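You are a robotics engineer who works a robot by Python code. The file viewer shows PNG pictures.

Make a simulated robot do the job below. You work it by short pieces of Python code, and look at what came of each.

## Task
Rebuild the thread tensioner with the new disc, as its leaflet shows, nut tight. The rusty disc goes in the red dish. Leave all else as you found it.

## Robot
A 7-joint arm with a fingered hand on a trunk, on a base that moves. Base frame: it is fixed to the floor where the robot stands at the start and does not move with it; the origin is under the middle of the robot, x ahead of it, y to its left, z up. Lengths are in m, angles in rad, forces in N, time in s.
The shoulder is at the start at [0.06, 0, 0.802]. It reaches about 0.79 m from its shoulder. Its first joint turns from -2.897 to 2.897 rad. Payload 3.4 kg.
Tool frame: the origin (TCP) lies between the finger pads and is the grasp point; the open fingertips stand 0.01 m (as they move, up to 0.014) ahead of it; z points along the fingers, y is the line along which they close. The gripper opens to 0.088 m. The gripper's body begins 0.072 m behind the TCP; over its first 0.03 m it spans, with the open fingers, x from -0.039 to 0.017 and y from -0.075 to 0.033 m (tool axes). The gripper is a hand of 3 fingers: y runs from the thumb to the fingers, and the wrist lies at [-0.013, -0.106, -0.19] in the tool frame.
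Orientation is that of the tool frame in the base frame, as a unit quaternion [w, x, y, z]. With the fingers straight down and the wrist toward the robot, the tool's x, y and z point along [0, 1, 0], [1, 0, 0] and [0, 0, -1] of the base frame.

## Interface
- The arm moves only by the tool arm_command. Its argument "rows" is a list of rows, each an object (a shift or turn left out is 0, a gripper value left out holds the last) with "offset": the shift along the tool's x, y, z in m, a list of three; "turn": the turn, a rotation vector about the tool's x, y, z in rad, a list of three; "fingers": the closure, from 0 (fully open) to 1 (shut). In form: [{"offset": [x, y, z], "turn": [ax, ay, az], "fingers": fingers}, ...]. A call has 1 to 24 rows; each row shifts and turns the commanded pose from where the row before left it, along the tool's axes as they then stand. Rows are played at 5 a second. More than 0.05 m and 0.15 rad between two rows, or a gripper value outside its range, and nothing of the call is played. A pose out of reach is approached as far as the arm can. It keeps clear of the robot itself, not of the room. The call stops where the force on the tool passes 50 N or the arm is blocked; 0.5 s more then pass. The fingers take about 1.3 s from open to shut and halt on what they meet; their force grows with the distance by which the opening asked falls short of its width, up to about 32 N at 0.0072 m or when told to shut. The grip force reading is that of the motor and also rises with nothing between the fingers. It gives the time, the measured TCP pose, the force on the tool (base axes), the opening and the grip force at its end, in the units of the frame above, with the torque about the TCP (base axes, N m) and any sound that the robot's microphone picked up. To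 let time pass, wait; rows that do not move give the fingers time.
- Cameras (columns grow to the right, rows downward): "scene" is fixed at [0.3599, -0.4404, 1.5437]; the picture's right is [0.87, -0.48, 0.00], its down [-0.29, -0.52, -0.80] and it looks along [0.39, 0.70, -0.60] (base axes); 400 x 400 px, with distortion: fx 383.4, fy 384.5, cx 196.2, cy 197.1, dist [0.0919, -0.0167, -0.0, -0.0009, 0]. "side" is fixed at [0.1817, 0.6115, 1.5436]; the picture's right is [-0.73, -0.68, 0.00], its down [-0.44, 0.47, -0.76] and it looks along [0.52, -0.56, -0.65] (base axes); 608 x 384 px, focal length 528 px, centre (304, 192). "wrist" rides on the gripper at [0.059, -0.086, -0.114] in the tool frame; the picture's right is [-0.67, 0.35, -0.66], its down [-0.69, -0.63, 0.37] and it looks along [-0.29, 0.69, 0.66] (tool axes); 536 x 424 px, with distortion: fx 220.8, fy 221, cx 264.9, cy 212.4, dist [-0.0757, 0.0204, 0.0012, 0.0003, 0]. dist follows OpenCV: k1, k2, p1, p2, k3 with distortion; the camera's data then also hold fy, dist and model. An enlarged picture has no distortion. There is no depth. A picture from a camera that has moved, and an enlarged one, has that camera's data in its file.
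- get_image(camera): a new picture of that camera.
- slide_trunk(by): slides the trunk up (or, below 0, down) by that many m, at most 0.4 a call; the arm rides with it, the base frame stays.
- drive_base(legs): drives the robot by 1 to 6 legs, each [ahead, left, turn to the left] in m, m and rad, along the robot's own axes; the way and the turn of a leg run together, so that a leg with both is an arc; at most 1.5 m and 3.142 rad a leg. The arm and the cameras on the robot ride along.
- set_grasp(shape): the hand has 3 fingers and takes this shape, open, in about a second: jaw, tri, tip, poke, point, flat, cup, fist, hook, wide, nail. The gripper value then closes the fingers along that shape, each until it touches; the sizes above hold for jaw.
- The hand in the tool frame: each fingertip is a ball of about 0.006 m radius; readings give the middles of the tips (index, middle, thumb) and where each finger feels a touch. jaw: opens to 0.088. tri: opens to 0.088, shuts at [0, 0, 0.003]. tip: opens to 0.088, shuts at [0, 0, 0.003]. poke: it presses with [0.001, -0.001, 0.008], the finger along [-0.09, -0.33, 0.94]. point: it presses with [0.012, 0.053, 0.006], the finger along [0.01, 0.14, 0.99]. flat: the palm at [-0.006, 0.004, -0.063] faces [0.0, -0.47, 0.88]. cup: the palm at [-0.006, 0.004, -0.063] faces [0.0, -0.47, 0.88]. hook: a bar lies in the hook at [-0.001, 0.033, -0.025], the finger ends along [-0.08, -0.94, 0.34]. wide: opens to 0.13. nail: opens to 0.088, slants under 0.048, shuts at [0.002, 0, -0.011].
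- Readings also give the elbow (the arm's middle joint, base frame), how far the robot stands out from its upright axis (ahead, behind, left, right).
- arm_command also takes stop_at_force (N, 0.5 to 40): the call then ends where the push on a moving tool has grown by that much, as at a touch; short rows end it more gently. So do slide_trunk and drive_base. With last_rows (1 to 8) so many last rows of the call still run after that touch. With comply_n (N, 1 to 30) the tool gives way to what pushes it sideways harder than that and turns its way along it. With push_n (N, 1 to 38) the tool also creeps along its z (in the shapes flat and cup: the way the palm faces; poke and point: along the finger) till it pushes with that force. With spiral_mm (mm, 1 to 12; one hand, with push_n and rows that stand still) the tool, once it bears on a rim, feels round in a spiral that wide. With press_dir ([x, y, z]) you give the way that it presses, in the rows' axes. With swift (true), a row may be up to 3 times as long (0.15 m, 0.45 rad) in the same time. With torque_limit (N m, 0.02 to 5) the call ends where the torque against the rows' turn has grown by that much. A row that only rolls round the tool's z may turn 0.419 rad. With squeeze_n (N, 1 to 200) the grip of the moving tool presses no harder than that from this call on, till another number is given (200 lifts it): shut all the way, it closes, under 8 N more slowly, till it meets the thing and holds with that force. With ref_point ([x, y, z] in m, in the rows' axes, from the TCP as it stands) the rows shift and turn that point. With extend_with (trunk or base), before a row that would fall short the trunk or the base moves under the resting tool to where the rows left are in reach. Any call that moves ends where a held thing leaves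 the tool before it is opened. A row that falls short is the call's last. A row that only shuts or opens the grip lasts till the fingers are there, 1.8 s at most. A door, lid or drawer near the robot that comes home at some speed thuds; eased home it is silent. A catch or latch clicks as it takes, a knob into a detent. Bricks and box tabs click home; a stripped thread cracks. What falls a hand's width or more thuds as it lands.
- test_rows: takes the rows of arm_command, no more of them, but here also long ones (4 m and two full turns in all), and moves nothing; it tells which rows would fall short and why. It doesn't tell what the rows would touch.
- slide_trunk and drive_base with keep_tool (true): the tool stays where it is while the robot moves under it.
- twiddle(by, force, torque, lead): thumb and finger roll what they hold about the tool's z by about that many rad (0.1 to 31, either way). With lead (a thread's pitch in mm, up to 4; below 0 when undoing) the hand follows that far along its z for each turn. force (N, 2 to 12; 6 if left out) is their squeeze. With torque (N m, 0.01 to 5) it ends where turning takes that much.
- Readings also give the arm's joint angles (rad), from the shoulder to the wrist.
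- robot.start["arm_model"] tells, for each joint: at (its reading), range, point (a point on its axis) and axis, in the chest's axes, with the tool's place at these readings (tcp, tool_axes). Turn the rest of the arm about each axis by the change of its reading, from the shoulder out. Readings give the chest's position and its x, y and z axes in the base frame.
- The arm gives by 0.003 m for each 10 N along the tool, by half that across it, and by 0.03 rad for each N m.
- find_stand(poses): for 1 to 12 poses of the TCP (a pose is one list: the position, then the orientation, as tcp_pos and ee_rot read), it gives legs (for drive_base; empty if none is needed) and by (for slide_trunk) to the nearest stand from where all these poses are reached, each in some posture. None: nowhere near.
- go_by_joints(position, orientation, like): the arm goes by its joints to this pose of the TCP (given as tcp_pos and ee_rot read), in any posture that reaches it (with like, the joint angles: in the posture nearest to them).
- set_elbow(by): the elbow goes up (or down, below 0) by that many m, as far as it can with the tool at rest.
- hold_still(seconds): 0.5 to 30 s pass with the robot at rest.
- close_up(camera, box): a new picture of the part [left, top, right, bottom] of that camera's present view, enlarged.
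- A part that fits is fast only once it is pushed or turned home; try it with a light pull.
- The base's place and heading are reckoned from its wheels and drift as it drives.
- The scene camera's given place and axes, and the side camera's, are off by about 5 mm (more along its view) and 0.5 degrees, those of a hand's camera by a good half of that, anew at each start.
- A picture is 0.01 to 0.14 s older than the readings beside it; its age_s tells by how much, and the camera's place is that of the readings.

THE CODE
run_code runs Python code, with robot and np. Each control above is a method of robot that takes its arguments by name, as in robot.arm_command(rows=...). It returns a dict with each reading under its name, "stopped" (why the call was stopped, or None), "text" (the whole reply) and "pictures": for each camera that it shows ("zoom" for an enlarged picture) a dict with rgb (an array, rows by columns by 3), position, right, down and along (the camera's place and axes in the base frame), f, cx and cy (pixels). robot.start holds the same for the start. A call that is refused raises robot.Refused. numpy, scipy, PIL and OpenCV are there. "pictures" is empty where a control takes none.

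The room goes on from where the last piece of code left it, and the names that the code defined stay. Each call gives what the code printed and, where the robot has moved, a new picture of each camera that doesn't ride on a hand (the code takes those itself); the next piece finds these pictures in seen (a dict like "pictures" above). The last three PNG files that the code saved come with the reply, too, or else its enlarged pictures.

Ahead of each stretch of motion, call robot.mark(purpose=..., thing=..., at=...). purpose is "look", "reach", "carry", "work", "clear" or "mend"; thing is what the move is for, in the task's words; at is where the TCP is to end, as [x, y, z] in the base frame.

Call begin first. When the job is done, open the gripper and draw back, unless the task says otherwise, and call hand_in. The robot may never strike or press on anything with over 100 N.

Request:
begin()

```text
The code runs in /workdir/runs/start0.
clock: 0.0
tcp_pos: [0.4357, 0.0034, 1.1105]
ee_rot: [0.0, 0.707, 0.707, -0.001]
force: [0.2, 0.1, -1.0]
moment: [0.05, 0.0, 0.0]
gripper_width: 0.0876
grip_force: 0.2
shape: jaw
fingertips: [[0.0048, 0.0485, 0.002], [-0.0089, 0.0498, 0.0028], [0.0003, -0.0493, 0.0016]]
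joint angles: [0.016, 0.176, -0.024, 0.592, 0.028, 1.728, -0.024]
elbow: [0.1407, 0.0018, 1.0518]
trunk travel left (down, up): [-0.275, 0.315]
robot x, y, heading: [-0.0005, 0.0005, 0.001]
stands out: [0.5, 0.245, 0.257, 0.237]
chest position: [0.0005, 0.0014, 0.8011]
chest axes: [[1.0, 0.0, 0.0004], [0.0, 1.0, -0.0005], [-0.0004, 0.0005, 1.0]]
at 0 s; pictures: scene, side
```

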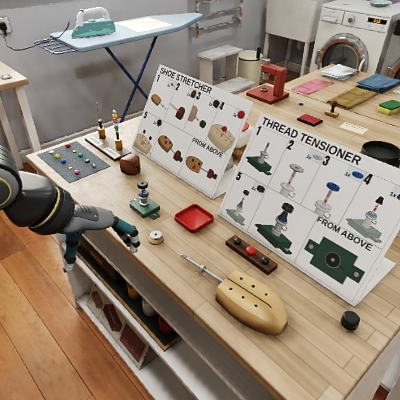

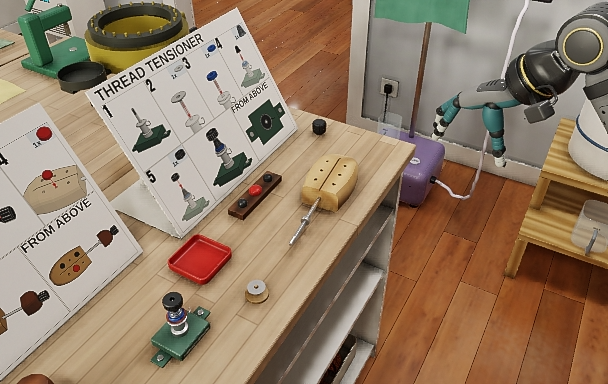

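```python
from PIL import Image
import numpy as np, json
print({k:(v if k!='pictures' else list(v.keys())) for k,v in robot.start.items() if k!='text'})
def sv(p,name,scale=1):
    im=Image.fromarray(p['rgb'])
    if scale!=1: im=im.resize((int(im.width*scale),int(im.height*scale)),Image.LANCZOS)
    im.save(name); return name
def cu(cam,box,name):
    r=robot.close_up(camera=cam,box=box)
    p=r['pictures']['zoom']; sv(p,name); print(name,p['rgb'].shape,{k:v for k,v in p.items() if k!='rgb'}); return p
z1=cu('scene',[215,100,400,310],'z1.png')
z2=cu('side',[80,0,310,240],'z2.png')
z3=cu('side',[135,280,225,375],'z3.png')
```

```text
{'stopped': None, 'clock': 0.0, 'tcp_pos': [0.4357, 0.0034, 1.1105], 'ee_rot': [0.0, 0.707, 0.707, -0.001], 'force': [0.2, 0.1, -1.0], 'moment': [0.05, 0.0, 0.0], 'gripper_width': 0.0876, 'grip_force': 0.2, 'shape': 'jaw', 'fingertips': [[0.0048, 0.0485, 0.002], [-0.0089, 0.0498, 0.0028], [0.0003, -0.0493, 0.0016]], 'joint angles': [0.016, 0.176, -0.024, 0.592, 0.028, 1.728, -0.024], 'elbow': [0.1407, 0.0018, 1.0518], 'trunk travel left (down, up)': [-0.275, 0.315], 'robot x, y, heading': [-0.0005, 0.0005, 0.001], 'stands out': [0.5, 0.245, 0.257, 0.237], 'chest position': [0.0005, 0.0014, 0.8011], 'chest axes': [[1.0, 0.0, 0.0004], [0.0, 1.0, -0.0005], [-0.0004, 0.0005, 1.0]], 'pictures': ['scene', 'wrist', 'side'], 'arm_model': {'at': [0.01553, 0.17593, -0.02478, 0.59184, 0.02793, 1.72823, -0.02496], 'range': [[-2.86234, 2.86234], [-1.46608, 2.05949], [-2.56563, 2.56563], [0.03491, 2.56563], [-2.86234, 2.86234], [-2.00713, 2.00713], [-3.00197, 3.00197]], 'point': [[0.0603, -0.0003, -0.1532], [0.0603, -0.0004, 0.0003], [0.074, -0.0007, 0.0772], [0.1397, -0.0026, 0.2507], [0.1841, -0.0041, 0.3459], [0.3308, -0.0093, 0.4978], [0.3729, -0.0093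, 0.4419]], 'axis': [[-0.0004, 0.0005, -1.0], [0.0155, 0.9999, 0.0005], [0.1754, -0.0032, 0.9845], [0.04, 0.9992, -0.0038], [0.6944, -0.025, 0.7191], [0.02, 0.9997, 0.0155], [0.6015, 0.0004, -0.7988]], 'slides': [False, False, False, False, False, False, False], 'tcp': [0.4366, 0.0034, 0.308], 'tool_axes': [[0.0001, 1.0, 0.0006], [1.0, -0.0001, -0.0003], [-0.0003, 0.0006, -1.0]]}}
z1.png (400, 400, 3) {'position': array([ 0.3599, -0.4404,  1.5437]), 'right': array([ 0.8748, -0.4844,  0.    ]), 'down': array([-0.2892, -0.5223, -0.8022]), 'along': array([ 0.3886,  0.7018, -0.597 ]), 'f': 737.4, 'cx': 14.7, 'cy': 185.1, 'age_s': 0.03}
z2.png (384, 608, 3) {'position': array([0.1817, 0.6115, 1.5436]), 'right': array([-0.7318, -0.6815,  0.    ]), 'down': array([-0.4409,  0.4734, -0.7625]), 'along': array([ 0.5197, -0.558 , -0.647 ]), 'f': 844.0, 'cx': 478.4, 'cy': 307.2, 'age_s': 0.023}
z3.png (384, 608, 3) {'position': array([0.1817, 0.6115, 1.5436]), 'right': array([-0.7318, -0.6815,  0.    ]), 'down': array([-0.4409,  0.4734, -0.7625]), 'along': array([ 0.5197, -0.558 , -0.647 ]), 'f': 2132.3, 'cx': 805.2, 'cy': -355.7, 'age_s': 0.023}
at 0 s; pictures: z1.png, z2.png, z3.png
```

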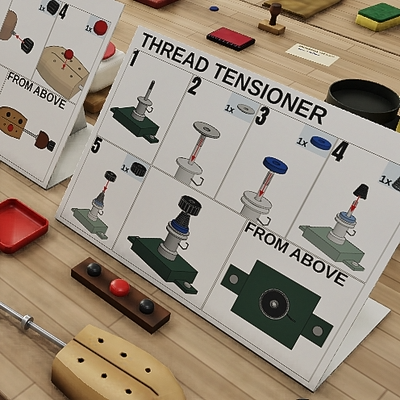

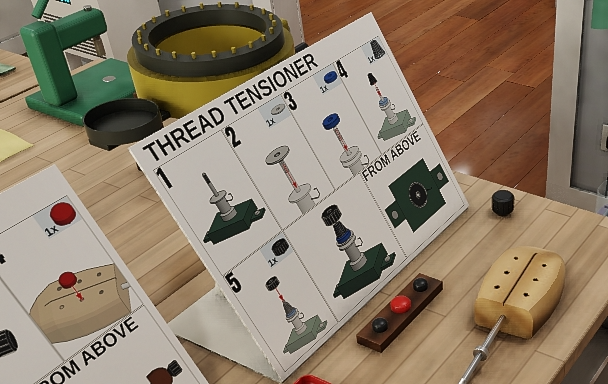

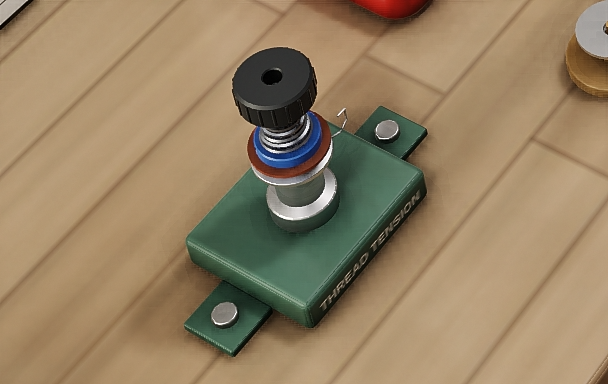

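```python
def cu(cam,box,name,scale=2):
    r=robot.close_up(camera=cam,box=box)
    p=r['pictures']['zoom']; sv(p,name,scale); print(name,p['rgb'].shape,{k:v for k,v in p.items() if k in('f','cx','cy')}); return p
a=cu('scene',[235,120,315,200],'z1.png')
a=cu('scene',[305,145,395,235],'z2.png')
a=cu('scene',[220,165,315,260],'z3.png')
```

```text
z1.png (400, 400, 3) {'f': 1929.8, 'cx': -194.2, 'cy': 385.3}
z2.png (400, 400, 3) {'f': 1723.1, 'cx': -479.9, 'cy': 231.5}
z3.png (400, 400, 3) {'f': 1623.0, 'cx': -99.8, 'cy': 135.3}
at 0 s; pictures: z1.png, z2.png, z3.png
```

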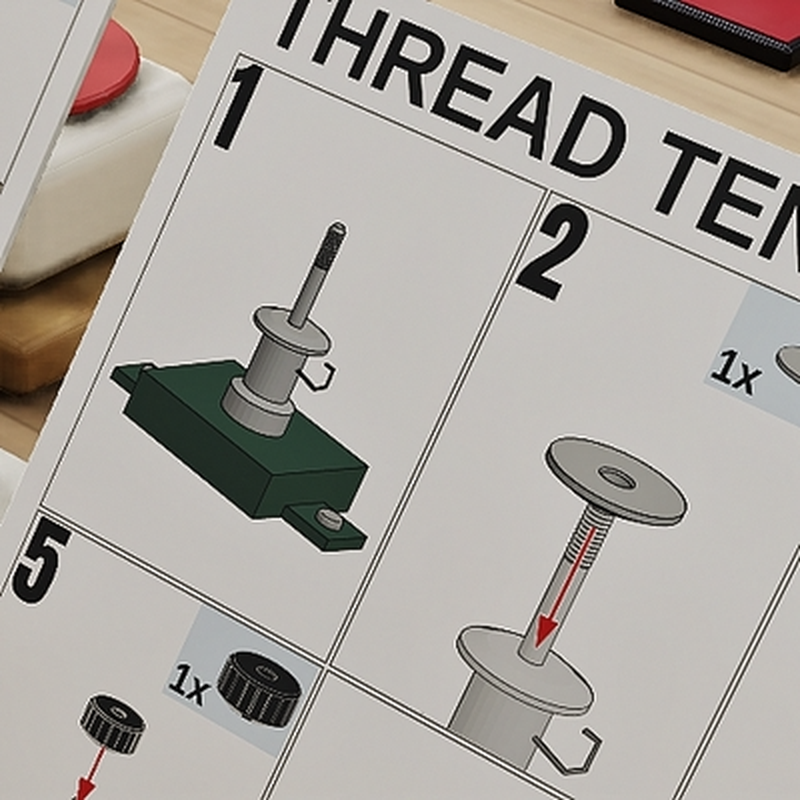

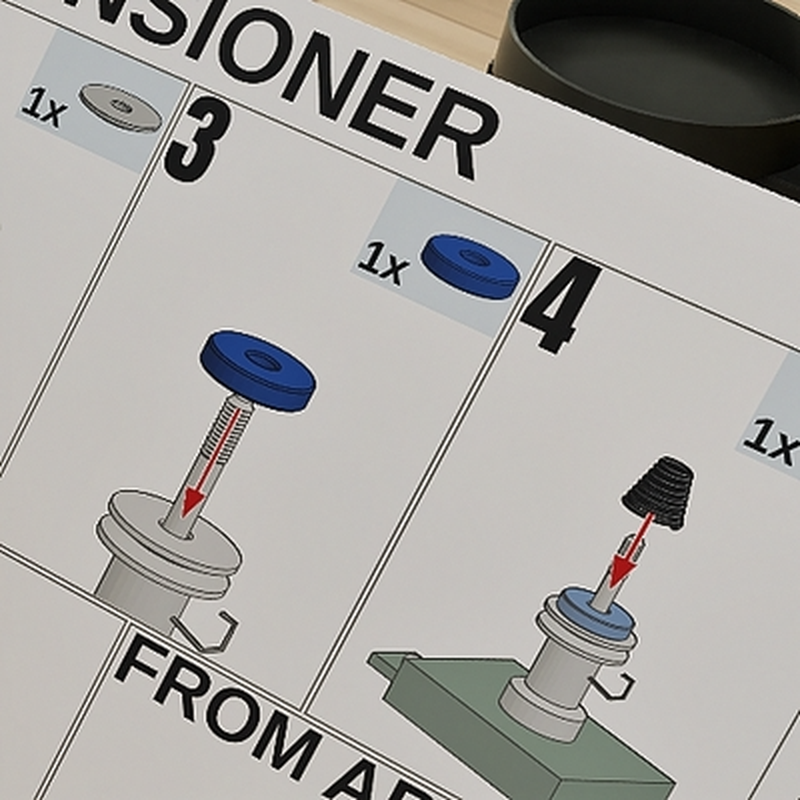

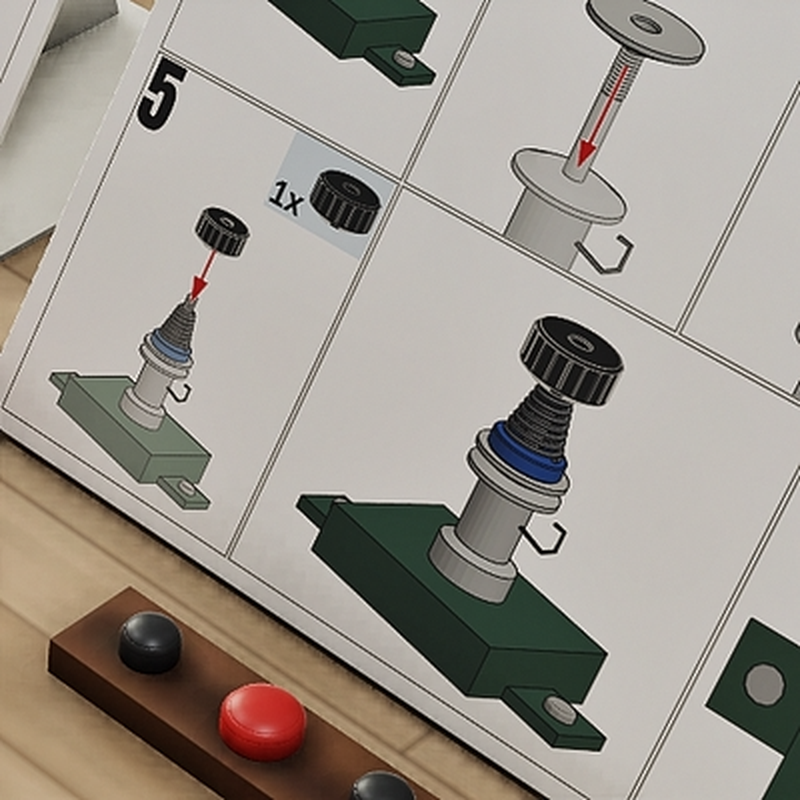

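```python
zt_sc=cu('scene',[112,170,178,236],'z1.png')
zd_sc=cu('scene',[125,205,191,271],'z2.png')
zd_si=cu('side',[205,260,306,324],'z3.png')
```

```text
z1.png (400, 400, 3) {'f': 2332.7, 'cx': 510.0, 'cy': 164.0}
z2.png (400, 400, 3) {'f': 2332.7, 'cx': 431.4, 'cy': -47.3}
z3.png (384, 608, 3) {'f': 3165.1, 'cx': 595.0, 'cy': -408.0}
at 0 s; pictures: z1.png, z2.png, z3.png
```

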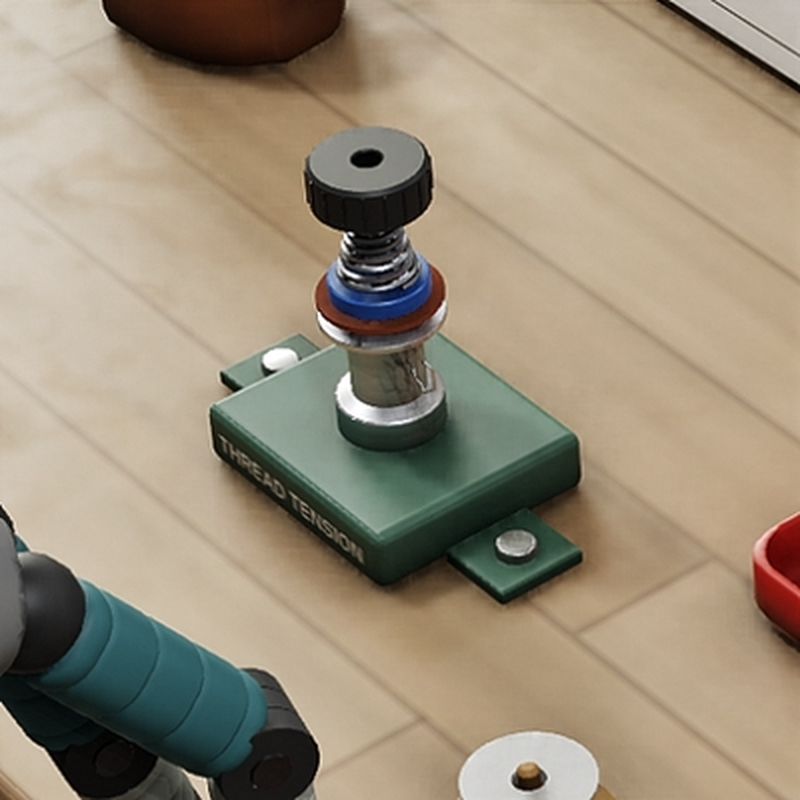

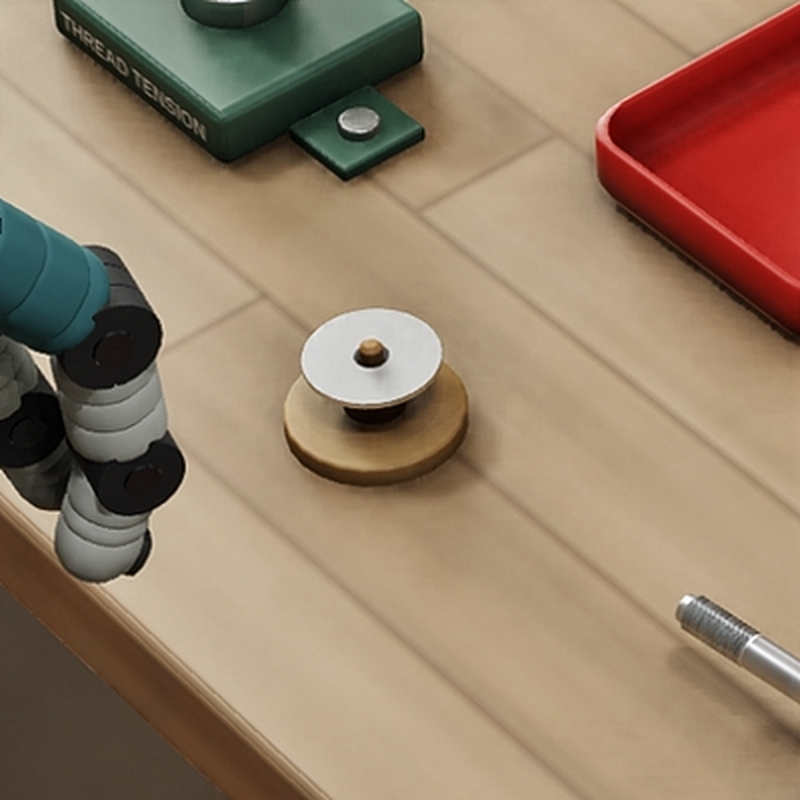

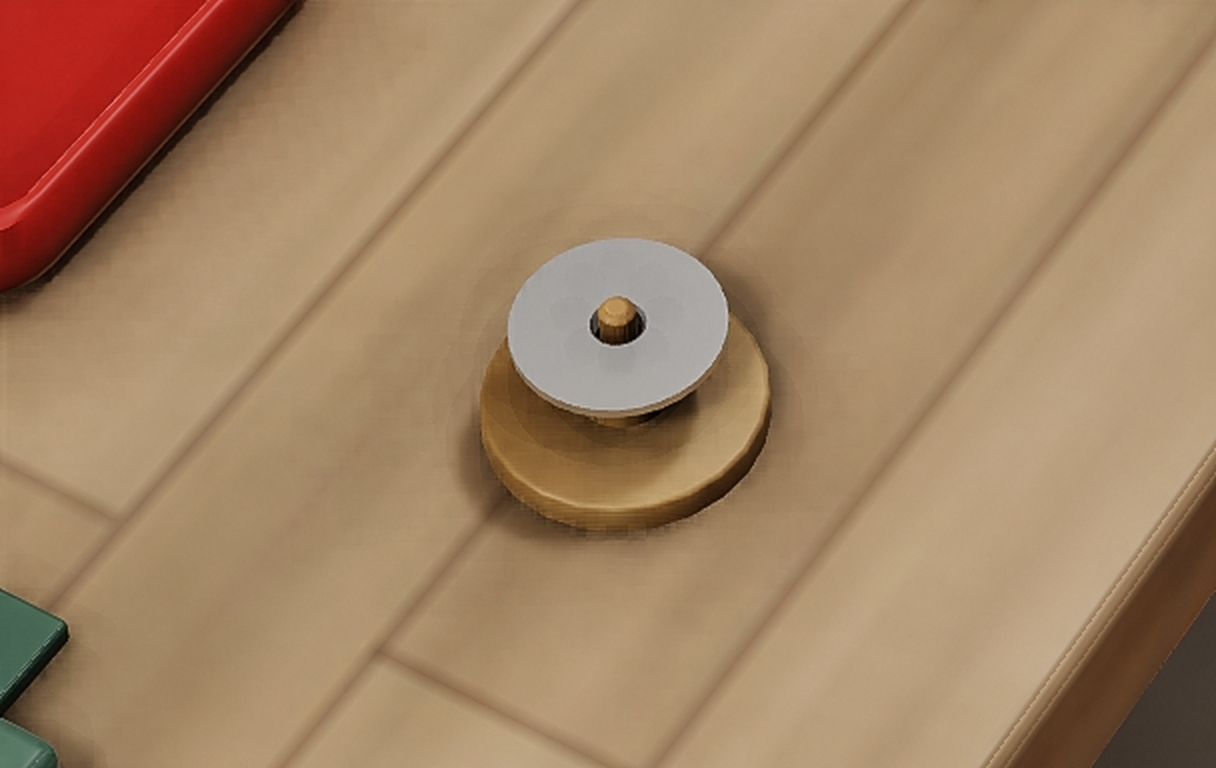

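```python
zt_si=cu('side',[128,286,229,350],'z1.png')
a=cu('scene',[275,130,341,196],'z2.png',3)
w=robot.get_image(camera='wrist')['pictures']['wrist']; sv(w,'z3.png',2); print({k:v for k,v in w.items() if k!='rgb'})
```

```text
z1.png (384, 608, 3) {'f': 3165.1, 'cx': 1057.0, 'cy': -564.0}
z2.png (400, 400, 3) {'f': 2344.3, 'cx': -477.1, 'cy': 406.4}
{'position': array([0.3495, 0.0634, 1.2258]), 'right': array([ 0.3466, -0.6694,  0.6571]), 'down': array([-0.6296, -0.6853, -0.366 ]), 'along': array([ 0.6953, -0.2868, -0.659 ]), 'f': 220.8, 'cx': 264.9, 'cy': 212.4, 'fy': 221.0, 'dist': array([-0.0757,  0.0204,  0.0012,  0.0003,  0.    ]), 'model': 'radial', 'age_s': 0.034}
at 0 s; pictures: z1.png, z2.png, z3.png
```

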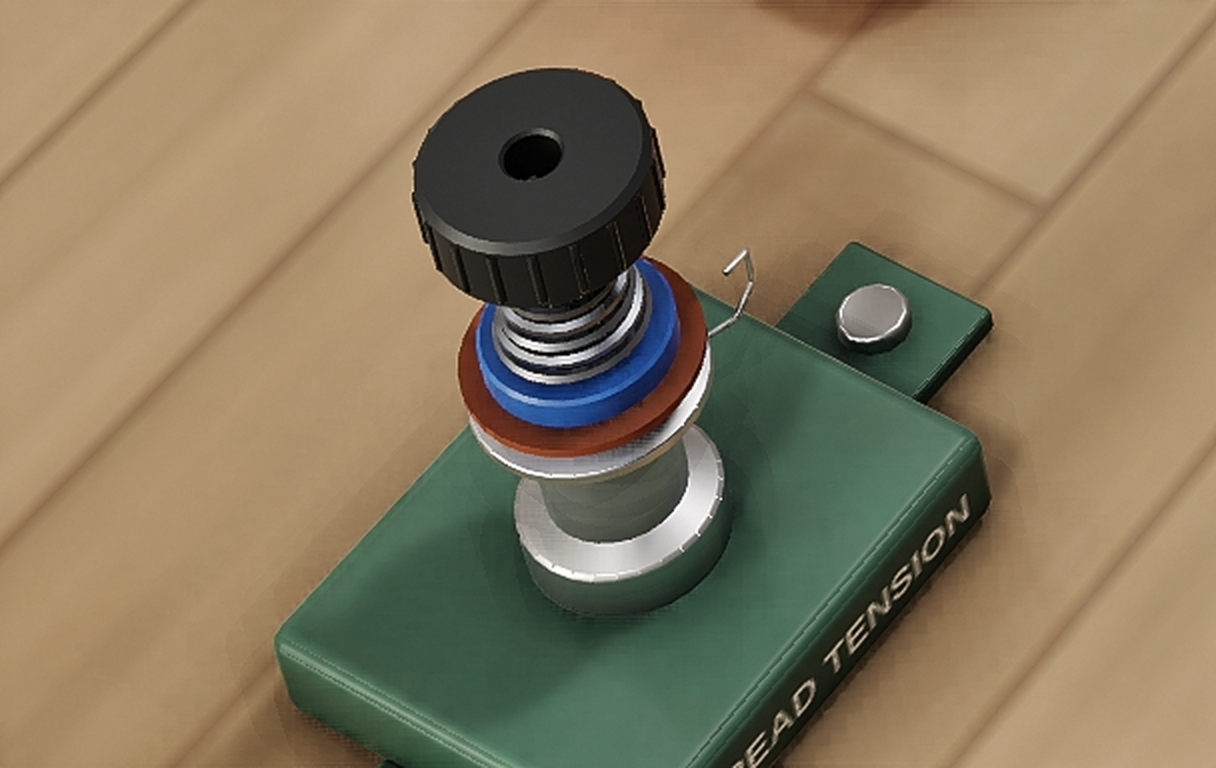

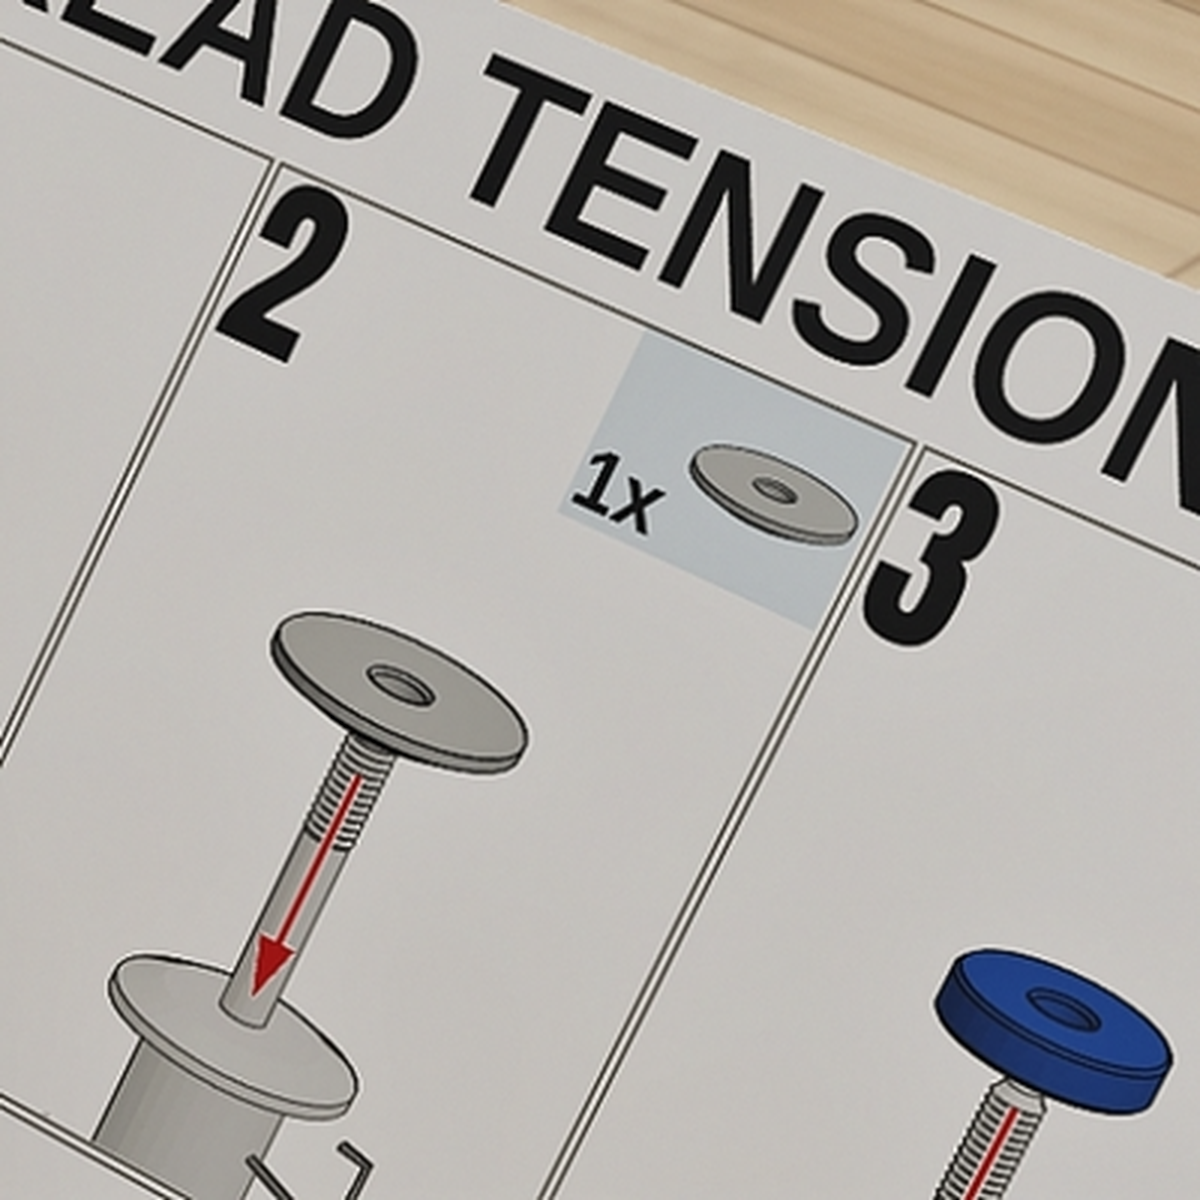

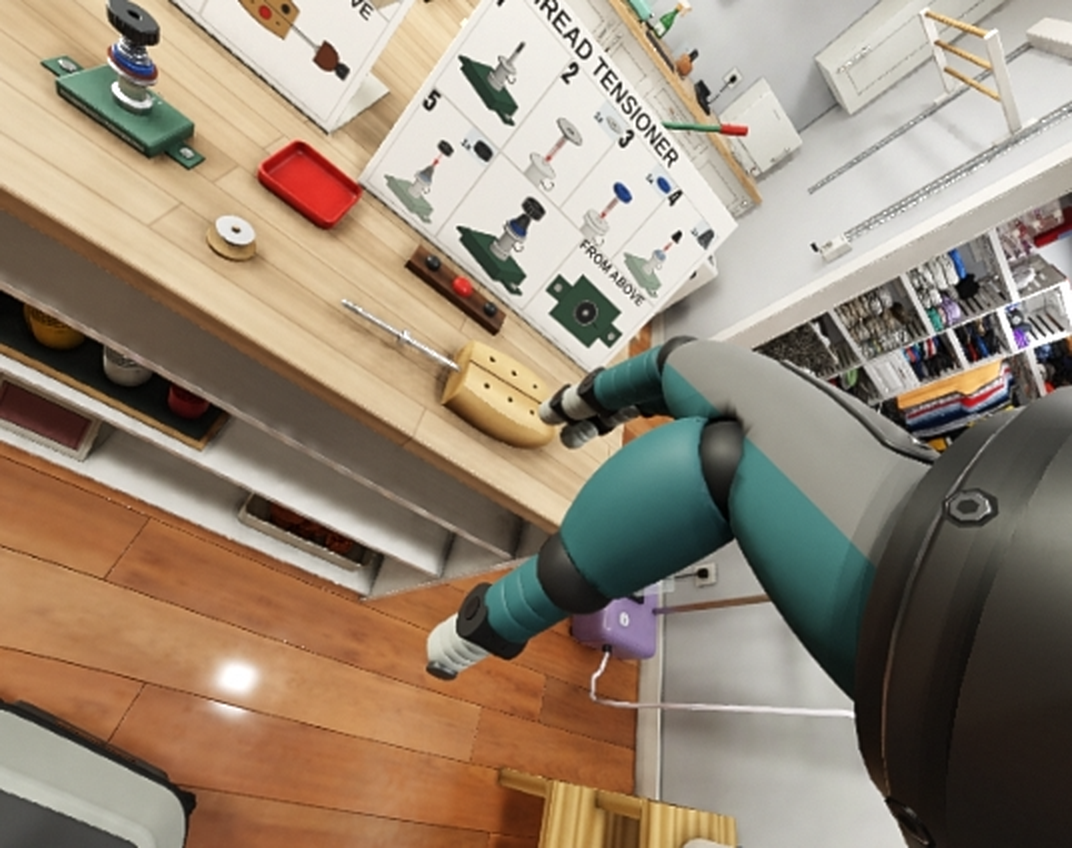

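```python
zt_w=cu('wrist',[10,0,116,84],'z1.png')
zd_w=cu('wrist',[80,65,186,149],'z2.png')
def ray(p,u,v,s=1):
    # u,v in pixels of picture scaled by s
    u=(u+0.5)/s-0.5; v=(v+0.5)/s-0.5
    if 'dist' in p and np.any(p['dist']):
        import cv2
        K=np.array([[p['f'],0,p['cx']],[0,p.get('fy',p['f']),p['cy']],[0,0,1]])
        x,y=cv2.undistortPoints(np.array([[[u,v]]],float),K,np.array(p['dist'],float))[0,0]
    else:
        x=(u-p['cx'])/p['f']; y=(v-p['cy'])/p['f']
    d=x*np.array(p['right'])+y*np.array(p['down'])+np.array(p['along'])
    return np.array(p['position']),d/np.linalg.norm(d)
def tri(rays):
    A=np.zeros((3,3));b=np.zeros(3)
    for o,d in rays:
        M=np.eye(3)-np.outer(d,d);A+=M;b+=M@o
    X=np.linalg.solve(A,b)
    return X,[float(np.linalg.norm((np.eye(3)-np.outer(d,d))@(X-o))) for o,d in rays]
def onz(r,z):
    o,d=r; return o+d*(z-o[2])/d[2]
def proj(p,X,s=1):
    d=np.array(X)-p['position']; x=d@p['right']/(d@p['along']); y=d@p['down']/(d@p['along'])
    if 'dist' in p and np.any(p['dist']):
        k1,k2,p1,p2,k3=p['dist']; r2=x*x+y*y; f=1+k1*r2+k2*r2*r2+k3*r2**3
        x,y=x*f+2*p1*x*y+p2*(r2+2*x*x),y*f+p1*(r2+2*y*y)+2*p2*x*y
    u=p['f']*x+p['cx']; v=p.get('fy',p['f'])*y+p['cy']
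    return np.array([(u+0.5)*s-0.5,(v+0.5)*s-0.5])
np.set_printoptions(precision=4,suppress=True)
print('nut top',tri([ray(zt_sc,366,157,2),ray(zt_si,531,154,2)]))
print('screw R',tri([ray(zt_sc,516,543,2),ray(zt_si,872,314,2)]))
print('disc',tri([ray(zd_sc,371,355,2),ray(zd_si,618,324,2)]))
print('tab corner',tri([ray(zt_sc,502,596,2),ray(zt_si,991,314,2)]))
```

```text
z1.png (421, 536, 3) {'f': 993.0, 'cx': 1239.4, 'cy': 1031.1}
z2.png (421, 536, 3) {'f': 993.0, 'cx': 893.7, 'cy': 711.0}
nut top (array([0.6481, 0.3921, 0.9418]), [0.004597579412313019, 0.004597579412313178])
screw R (array([0.6585, 0.3465, 0.8573]), [0.0050060301269034746, 0.005006030126903476])
disc (array([0.6225, 0.258 , 0.8704]), [0.005145665124597419, 0.0051456651245977625])
tab corner (array([0.6493, 0.3344, 0.8539]), [0.005071070770629557, 0.005071070770629374])
at 0 s; pictures: z1.png, z2.png
```

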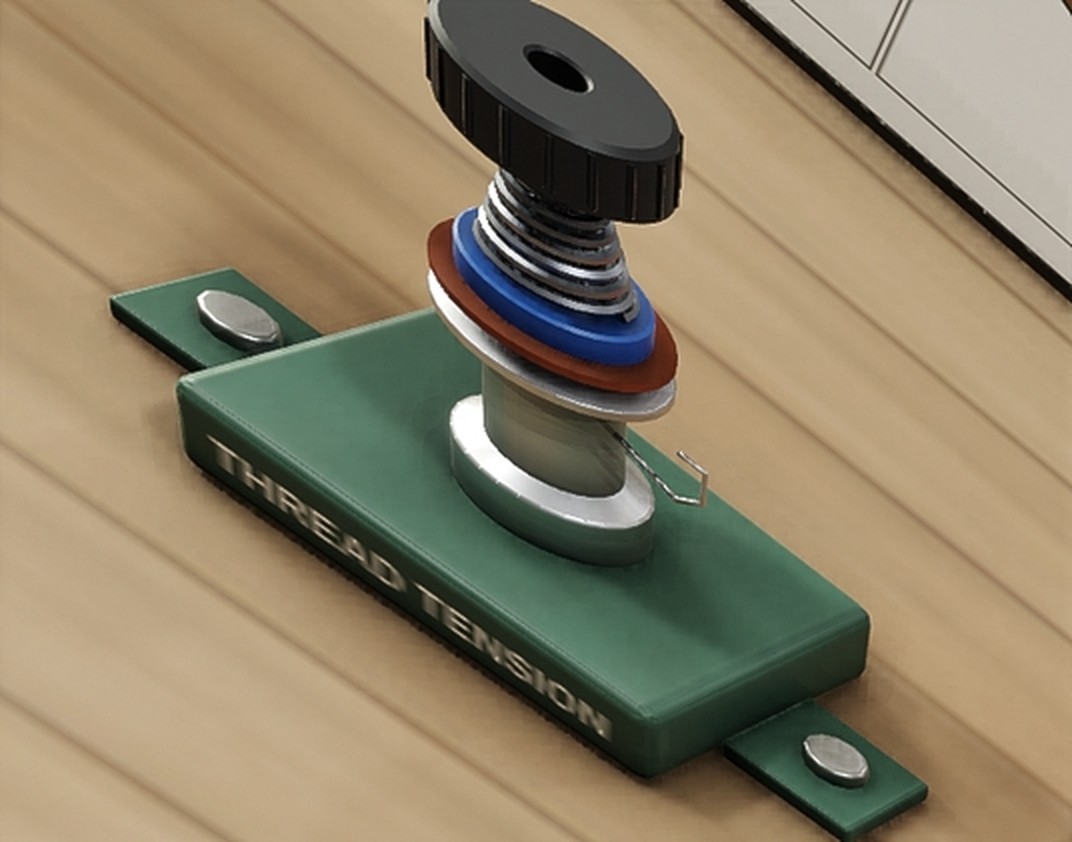

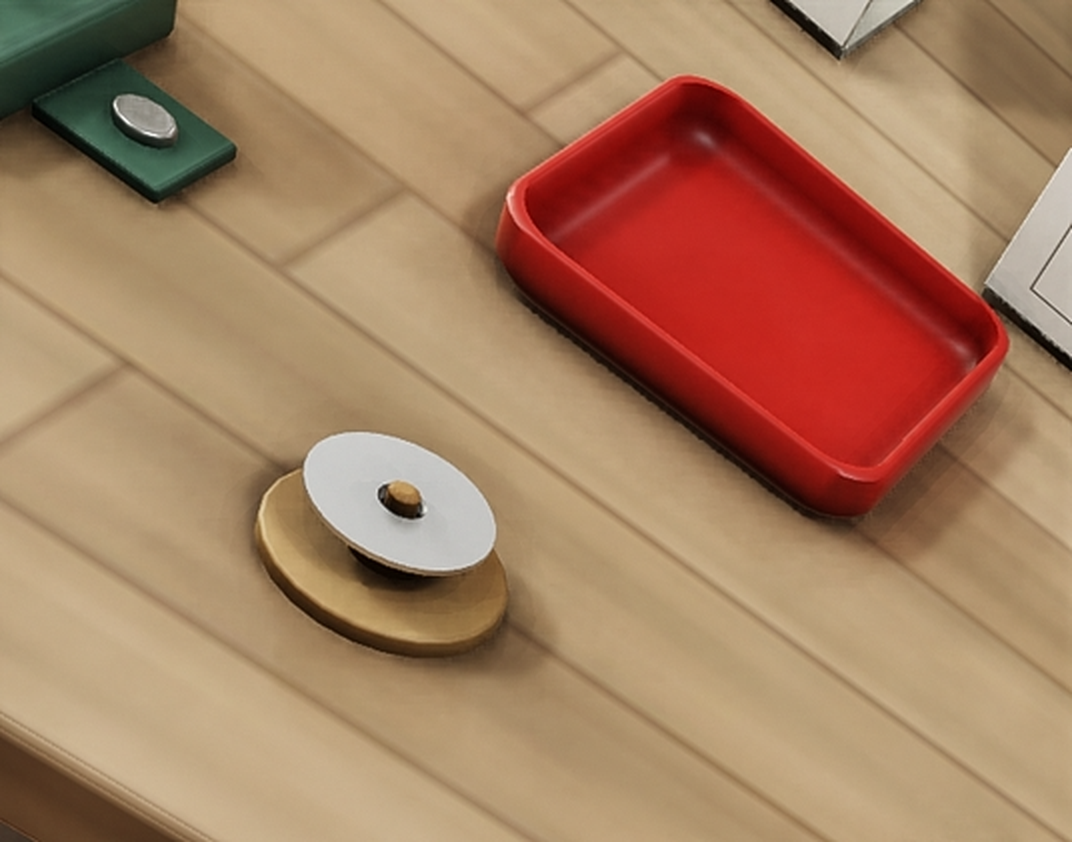

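```python
sc0=robot.start['pictures']['scene']; si0=robot.start['pictures']['side']; w0=w
print('nut top',tri([ray(zt_sc,366,157,2),ray(zt_si,531,154,2),ray(zt_w,558,68,2)]))
print('screw R',tri([ray(zt_sc,516,543,2),ray(zt_si,872,314,2),ray(zt_w,836,757,2)]))
print('screw L',tri([ray(zt_sc,280,357,2),ray(zt_w,238,316,2)]))
print('disc',tri([ray(zd_sc,371,355,2),ray(zd_si,618,324,2),ray(zd_w,401,499,2)]))
print('plank joint',tri([ray(zd_sc,424,210,2),ray(zd_si,116,521,2),ray(zd_w,283,268,2)]))
print('plank joint2',tri([ray(zd_sc,265,297,2),ray(zd_si,381,652,2),ray(zd_w,122,365,2)]))
zT=0.85
for nm,p,u,v in [('edge',si0,255,380),('edge',si0,415,146),('edge sc',sc0,27,156),('dish',si0,200,262),('dish sc',sc0,194,219),('leaf corner',si0,181,237),('leaf2 corner',si0,142,258),('heel',sc0,130,168),('rod',si0,291,246)]:
    print(nm,onz(ray(p,u,v),zT))
from scipy.spatial.transform import Rotation as Rot
def Rdown(yaw):
    c,s=np.cos(yaw),np.sin(yaw)
    return np.array([[-s,c,0],[c,s,0],[0,0,-1]]).T
def q_of(R):
    x,y,z,w_=Rot.from_matrix(R).as_quat(); return [w_,x,y,z]
def R_of(q): return Rot.from_quat([q[1],q[2],q[3],q[0]]).as_matrix()
q=q_of(Rdown(np.radians(20)))
poses=[[0.648,0.392,1.0]+q,[0.648,0.392,0.9]+q,[0.62,0.258,0.87]+q,[0.735,0.245,0.87]+q,[0.735,0.245,0.95]+q,[0.6,0.45,0.855]+q]
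print(robot.find_stand(poses=poses)['text'])
Image.fromarray(sc0['rgb']).resize((1200,1200),Image.LANCZOS).save('z1.png')
Image.fromarray(si0['rgb']).resize((1216,768),Image.LANCZOS).save('z2.png')
```

```text
nut top (array([0.6508, 0.3896, 0.9408]), [0.004835867092428086, 0.006177376196138158, 0.005245651819869664])
screw R (array([0.6612, 0.3435, 0.8564]), [0.005295840936002232, 0.0068578717124310636, 0.006078519403011062])
screw L (array([0.6338, 0.4185, 0.8729]), [0.00358693557085126, 0.0035869355708514007])
disc (array([0.6249, 0.2547, 0.8703]), [0.004922533599592616, 0.0072150312381642915, 0.005892360782585614])
plank joint (array([0.6634, 0.3142, 0.8499]), [0.005514761245459649, 0.007375771387851613, 0.006015743522292837])
plank joint2 (array([0.6199, 0.3045, 0.8499]), [0.0053166543483898826, 0.006782290902782324, 0.005514738450494504])
edge [0.5067 0.3654 0.85  ]
edge [ 0.6646 -0.2759  0.85  ]
edge sc [0.414 0.867 0.85 ]
dish [0.743 0.277 0.85 ]
dish sc [0.7562 0.288  0.85  ]
leaf corner [0.8175 0.2621 0.85  ]
leaf2 corner [0.8257 0.3411 0.85  ]
heel [0.696  0.6257 0.85  ]
rod [0.6529 0.1401 0.85  ]
legs: [[0.15, 0.15, 0.0]]
by: 0.2
at 0 s; pictures: scene, side, z1.png, z2.png
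```

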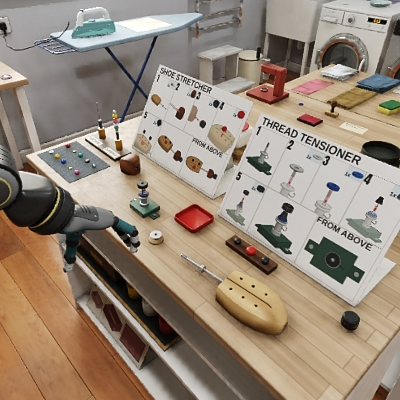

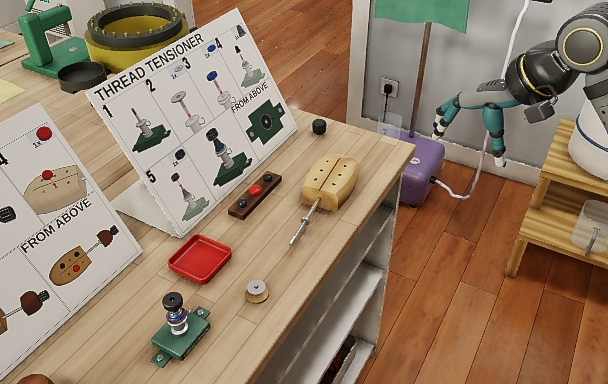

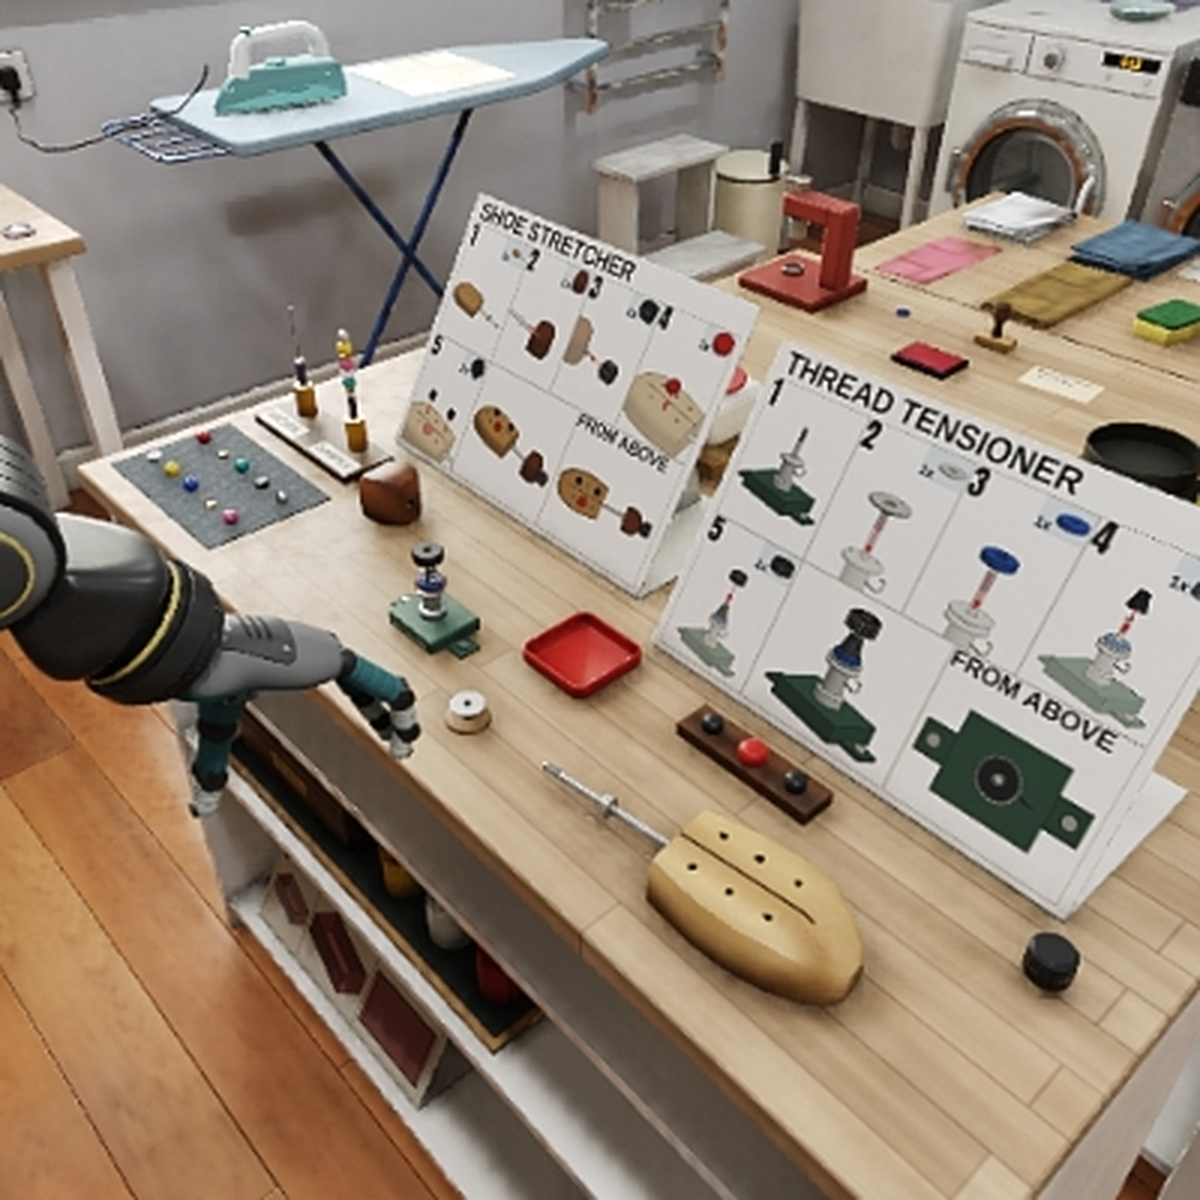

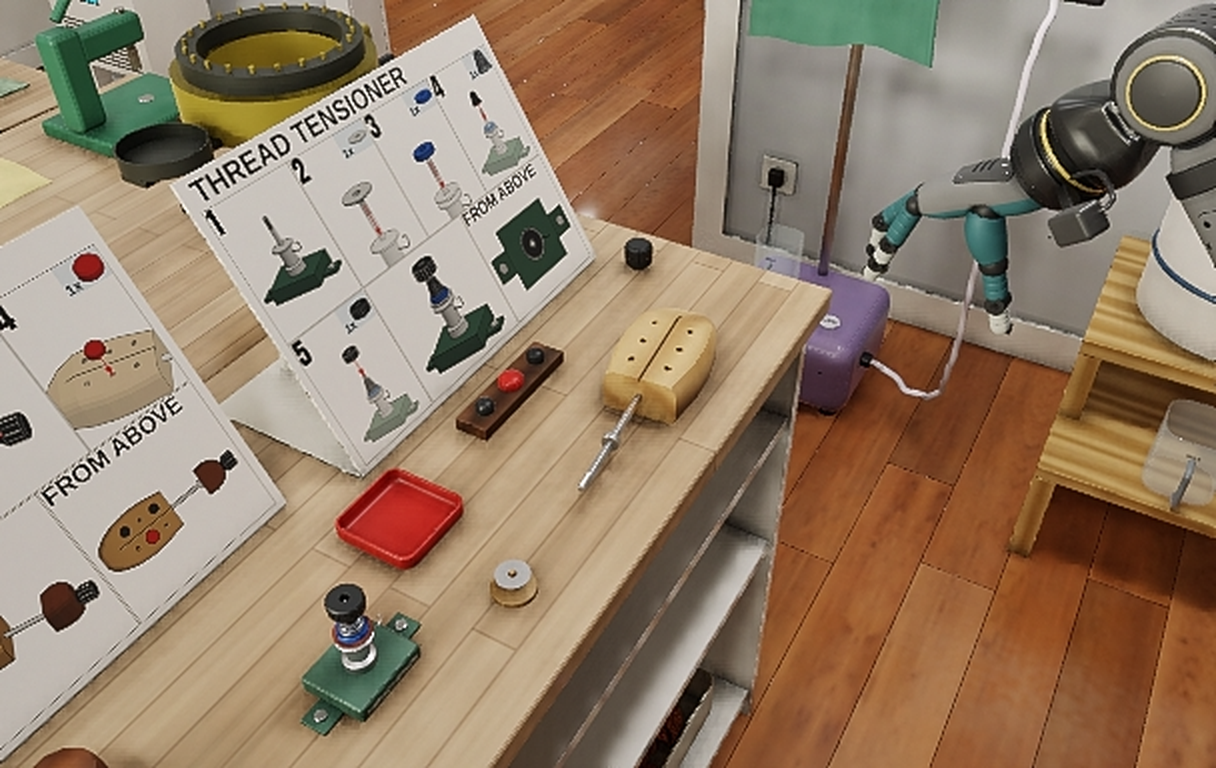

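```python
def show(r,keys=('stopped','clock','tcp_pos','ee_rot','force','moment','gripper_width','grip_force','fingertips','joint angles')):
    print(r['text'])
robot.mark(purpose='reach',thing='nut of the thread tensioner',at=[0.585,0.288,1.11])
r=robot.drive_base(legs=[[0.18,0.171,0.22]]); print(r['text'])
if not r['stopped']:
    r=robot.slide_trunk(by=0.15,keep_tool=True); print(r['text'])
last=r
w1=robot.get_image(camera='wrist')['pictures']['wrist']; sv(w1,'z1.png',2)
```

```text
clock: 2.0
tcp_pos: [0.5812, 0.2963, 1.1108]
ee_rot: [0.001, 0.625, 0.781, 0.0]
force: [0.6, -1.0, -0.4]
moment: [-0.01, 0.0, 0.0]
gripper_width: 0.0877
grip_force: 0.1
shape: jaw
fingertips: [[0.0048, 0.0485, 0.002], [-0.0089, 0.0498, 0.0028], [0.0003, -0.0493, 0.0016]]
joint angles: [0.014, 0.176, -0.024, 0.593, 0.026, 1.726, -0.024]
elbow: [0.2939, 0.2234, 1.0509]
trunk travel left (down, up): [-0.275, 0.315]
robot x, y, heading: [0.1562, 0.1936, 0.22]
stands out: [0.5, 0.266, 0.268, 0.281]
chest position: [0.1554, 0.1963, 0.8028]
chest axes: [[0.9754, 0.2204, 0.0004], [-0.2204, 0.9754, -0.0006], [-0.0005, 0.0005, 1.0]]
clock: 4.9
tcp_pos: [0.5808, 0.2962, 1.1103]
ee_rot: [0.001, 0.625, 0.781, 0.0]
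force: [0.3, -0.5, -0.9]
moment: [0.01, -0.02, 0.02]
gripper_width: 0.0877
grip_force: 0.1
shape: jaw
fingertips: [[0.0048, 0.0485, 0.002], [-0.0089, 0.0498, 0.0028], [0.0003, -0.0493, 0.0016]]
joint angles: [0.01, -0.244, -0.016, 1.648, 0.014, 1.093, -0.03]
elbow: [0.1877, 0.2035, 1.2114]
trunk travel left (down, up): [-0.425, 0.165]
robot x, y, heading: [0.1561, 0.1934, 0.22]
stands out: [0.5, 0.266, 0.268, 0.281]
chest position: [0.1556, 0.1965, 0.9515]
chest axes: [[0.9754, 0.2203, 0.0006], [-0.2203, 0.9754, -0.0005], [-0.0007, 0.0004, 1.0]]
at 5 s; pictures: scene, side, z1.png
```

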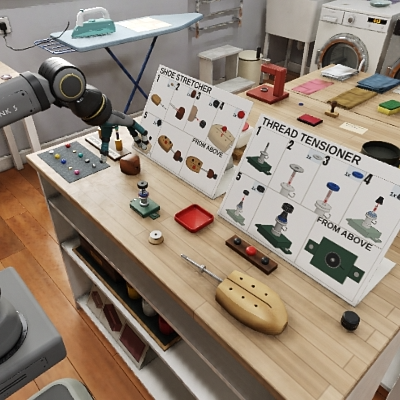

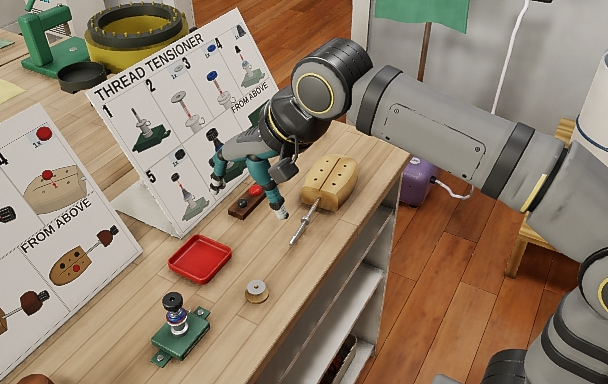

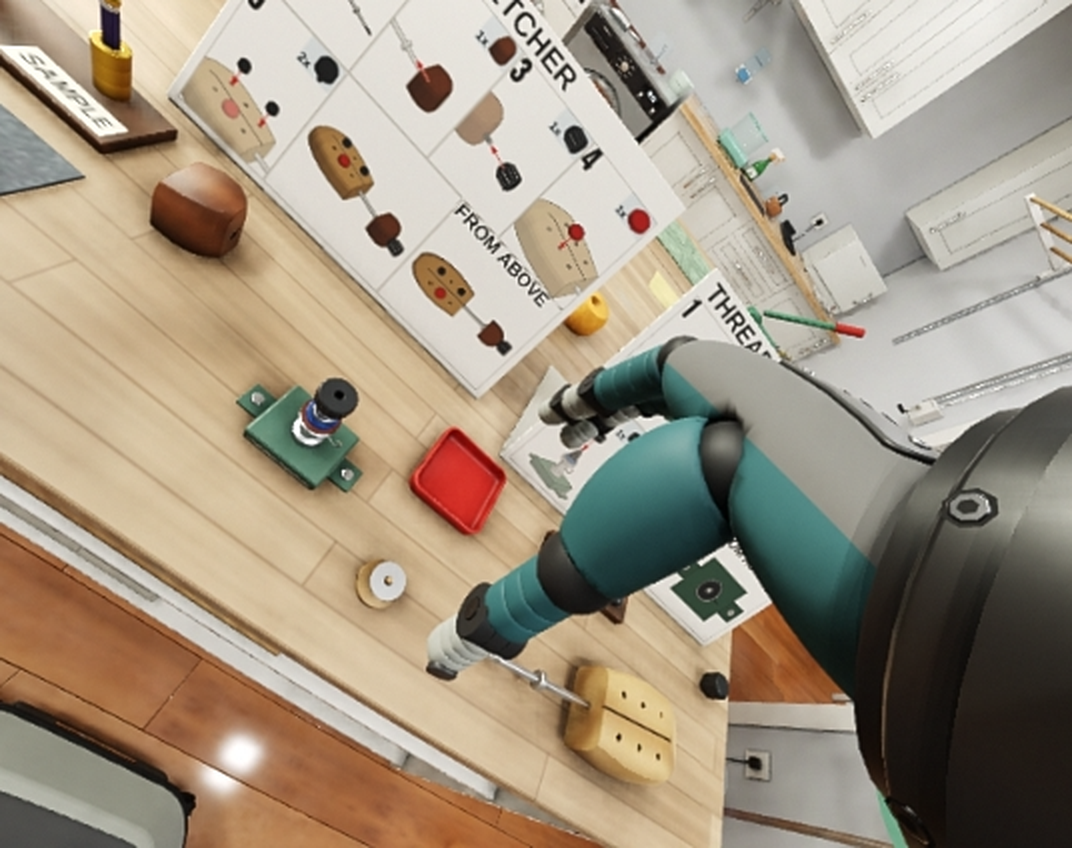

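```python
P={}   # pictures with the tool pose
def snap(key,cam,box,name,scale=2):
    r=robot.close_up(camera=cam,box=[int(round(b)) for b in box]); p=dict(r['pictures']['zoom'])
    p['cam']=cam; p['tcp']=np.array(last['tcp_pos']); p['q']=list(last['ee_rot']); P[key]=p
    if name: sv(p,name,scale)
    return p
def wbox(X,wd=90,wp=None):
    wp=wp or robot.get_image(camera='wrist')['pictures']['wrist']
    u,v=proj(wp,X); h=wd*424/536
    l=min(max(u-wd/2,0),536-wd); t=min(max(v-h/2,0),424-h)
    return [l,t,l+wd,t+h]
snap('w1t','wrist',[105,178,195,249],'z1.png')
snap('w1d','wrist',[140,240,230,311],'z2.png')
snap('w1r','wrist',[180,202,270,273],'z3.png')
print({k:v for k,v in P['w1t'].items() if k!='rgb'})
print(r.keys())
```

```text
{'position': array([0.4834, 0.3354, 1.2233]), 'right': array([ 0.4859, -0.5767,  0.6567]), 'down': array([-0.463 , -0.8072, -0.3662]), 'along': array([ 0.7412, -0.1261, -0.6592]), 'f': 1233.8, 'cx': 929.4, 'cy': 205.1, 'age_s': 0.029, 'cam': 'wrist', 'tcp': array([0.5808, 0.2962, 1.1103]), 'q': [0.001, 0.625, 0.781, 0.0]}
dict_keys(['stopped', 'text', 'clock', 'tcp_pos', 'ee_rot', 'force', 'moment', 'gripper_width', 'grip_force', 'shape', 'fingertips', 'joint angles', 'elbow', 'trunk travel left (down, up)', 'robot x, y, heading', 'stands out', 'chest position', 'chest axes', 'pictures'])
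at 5 s; pictures: z1.png, z2.png, z3.png
```

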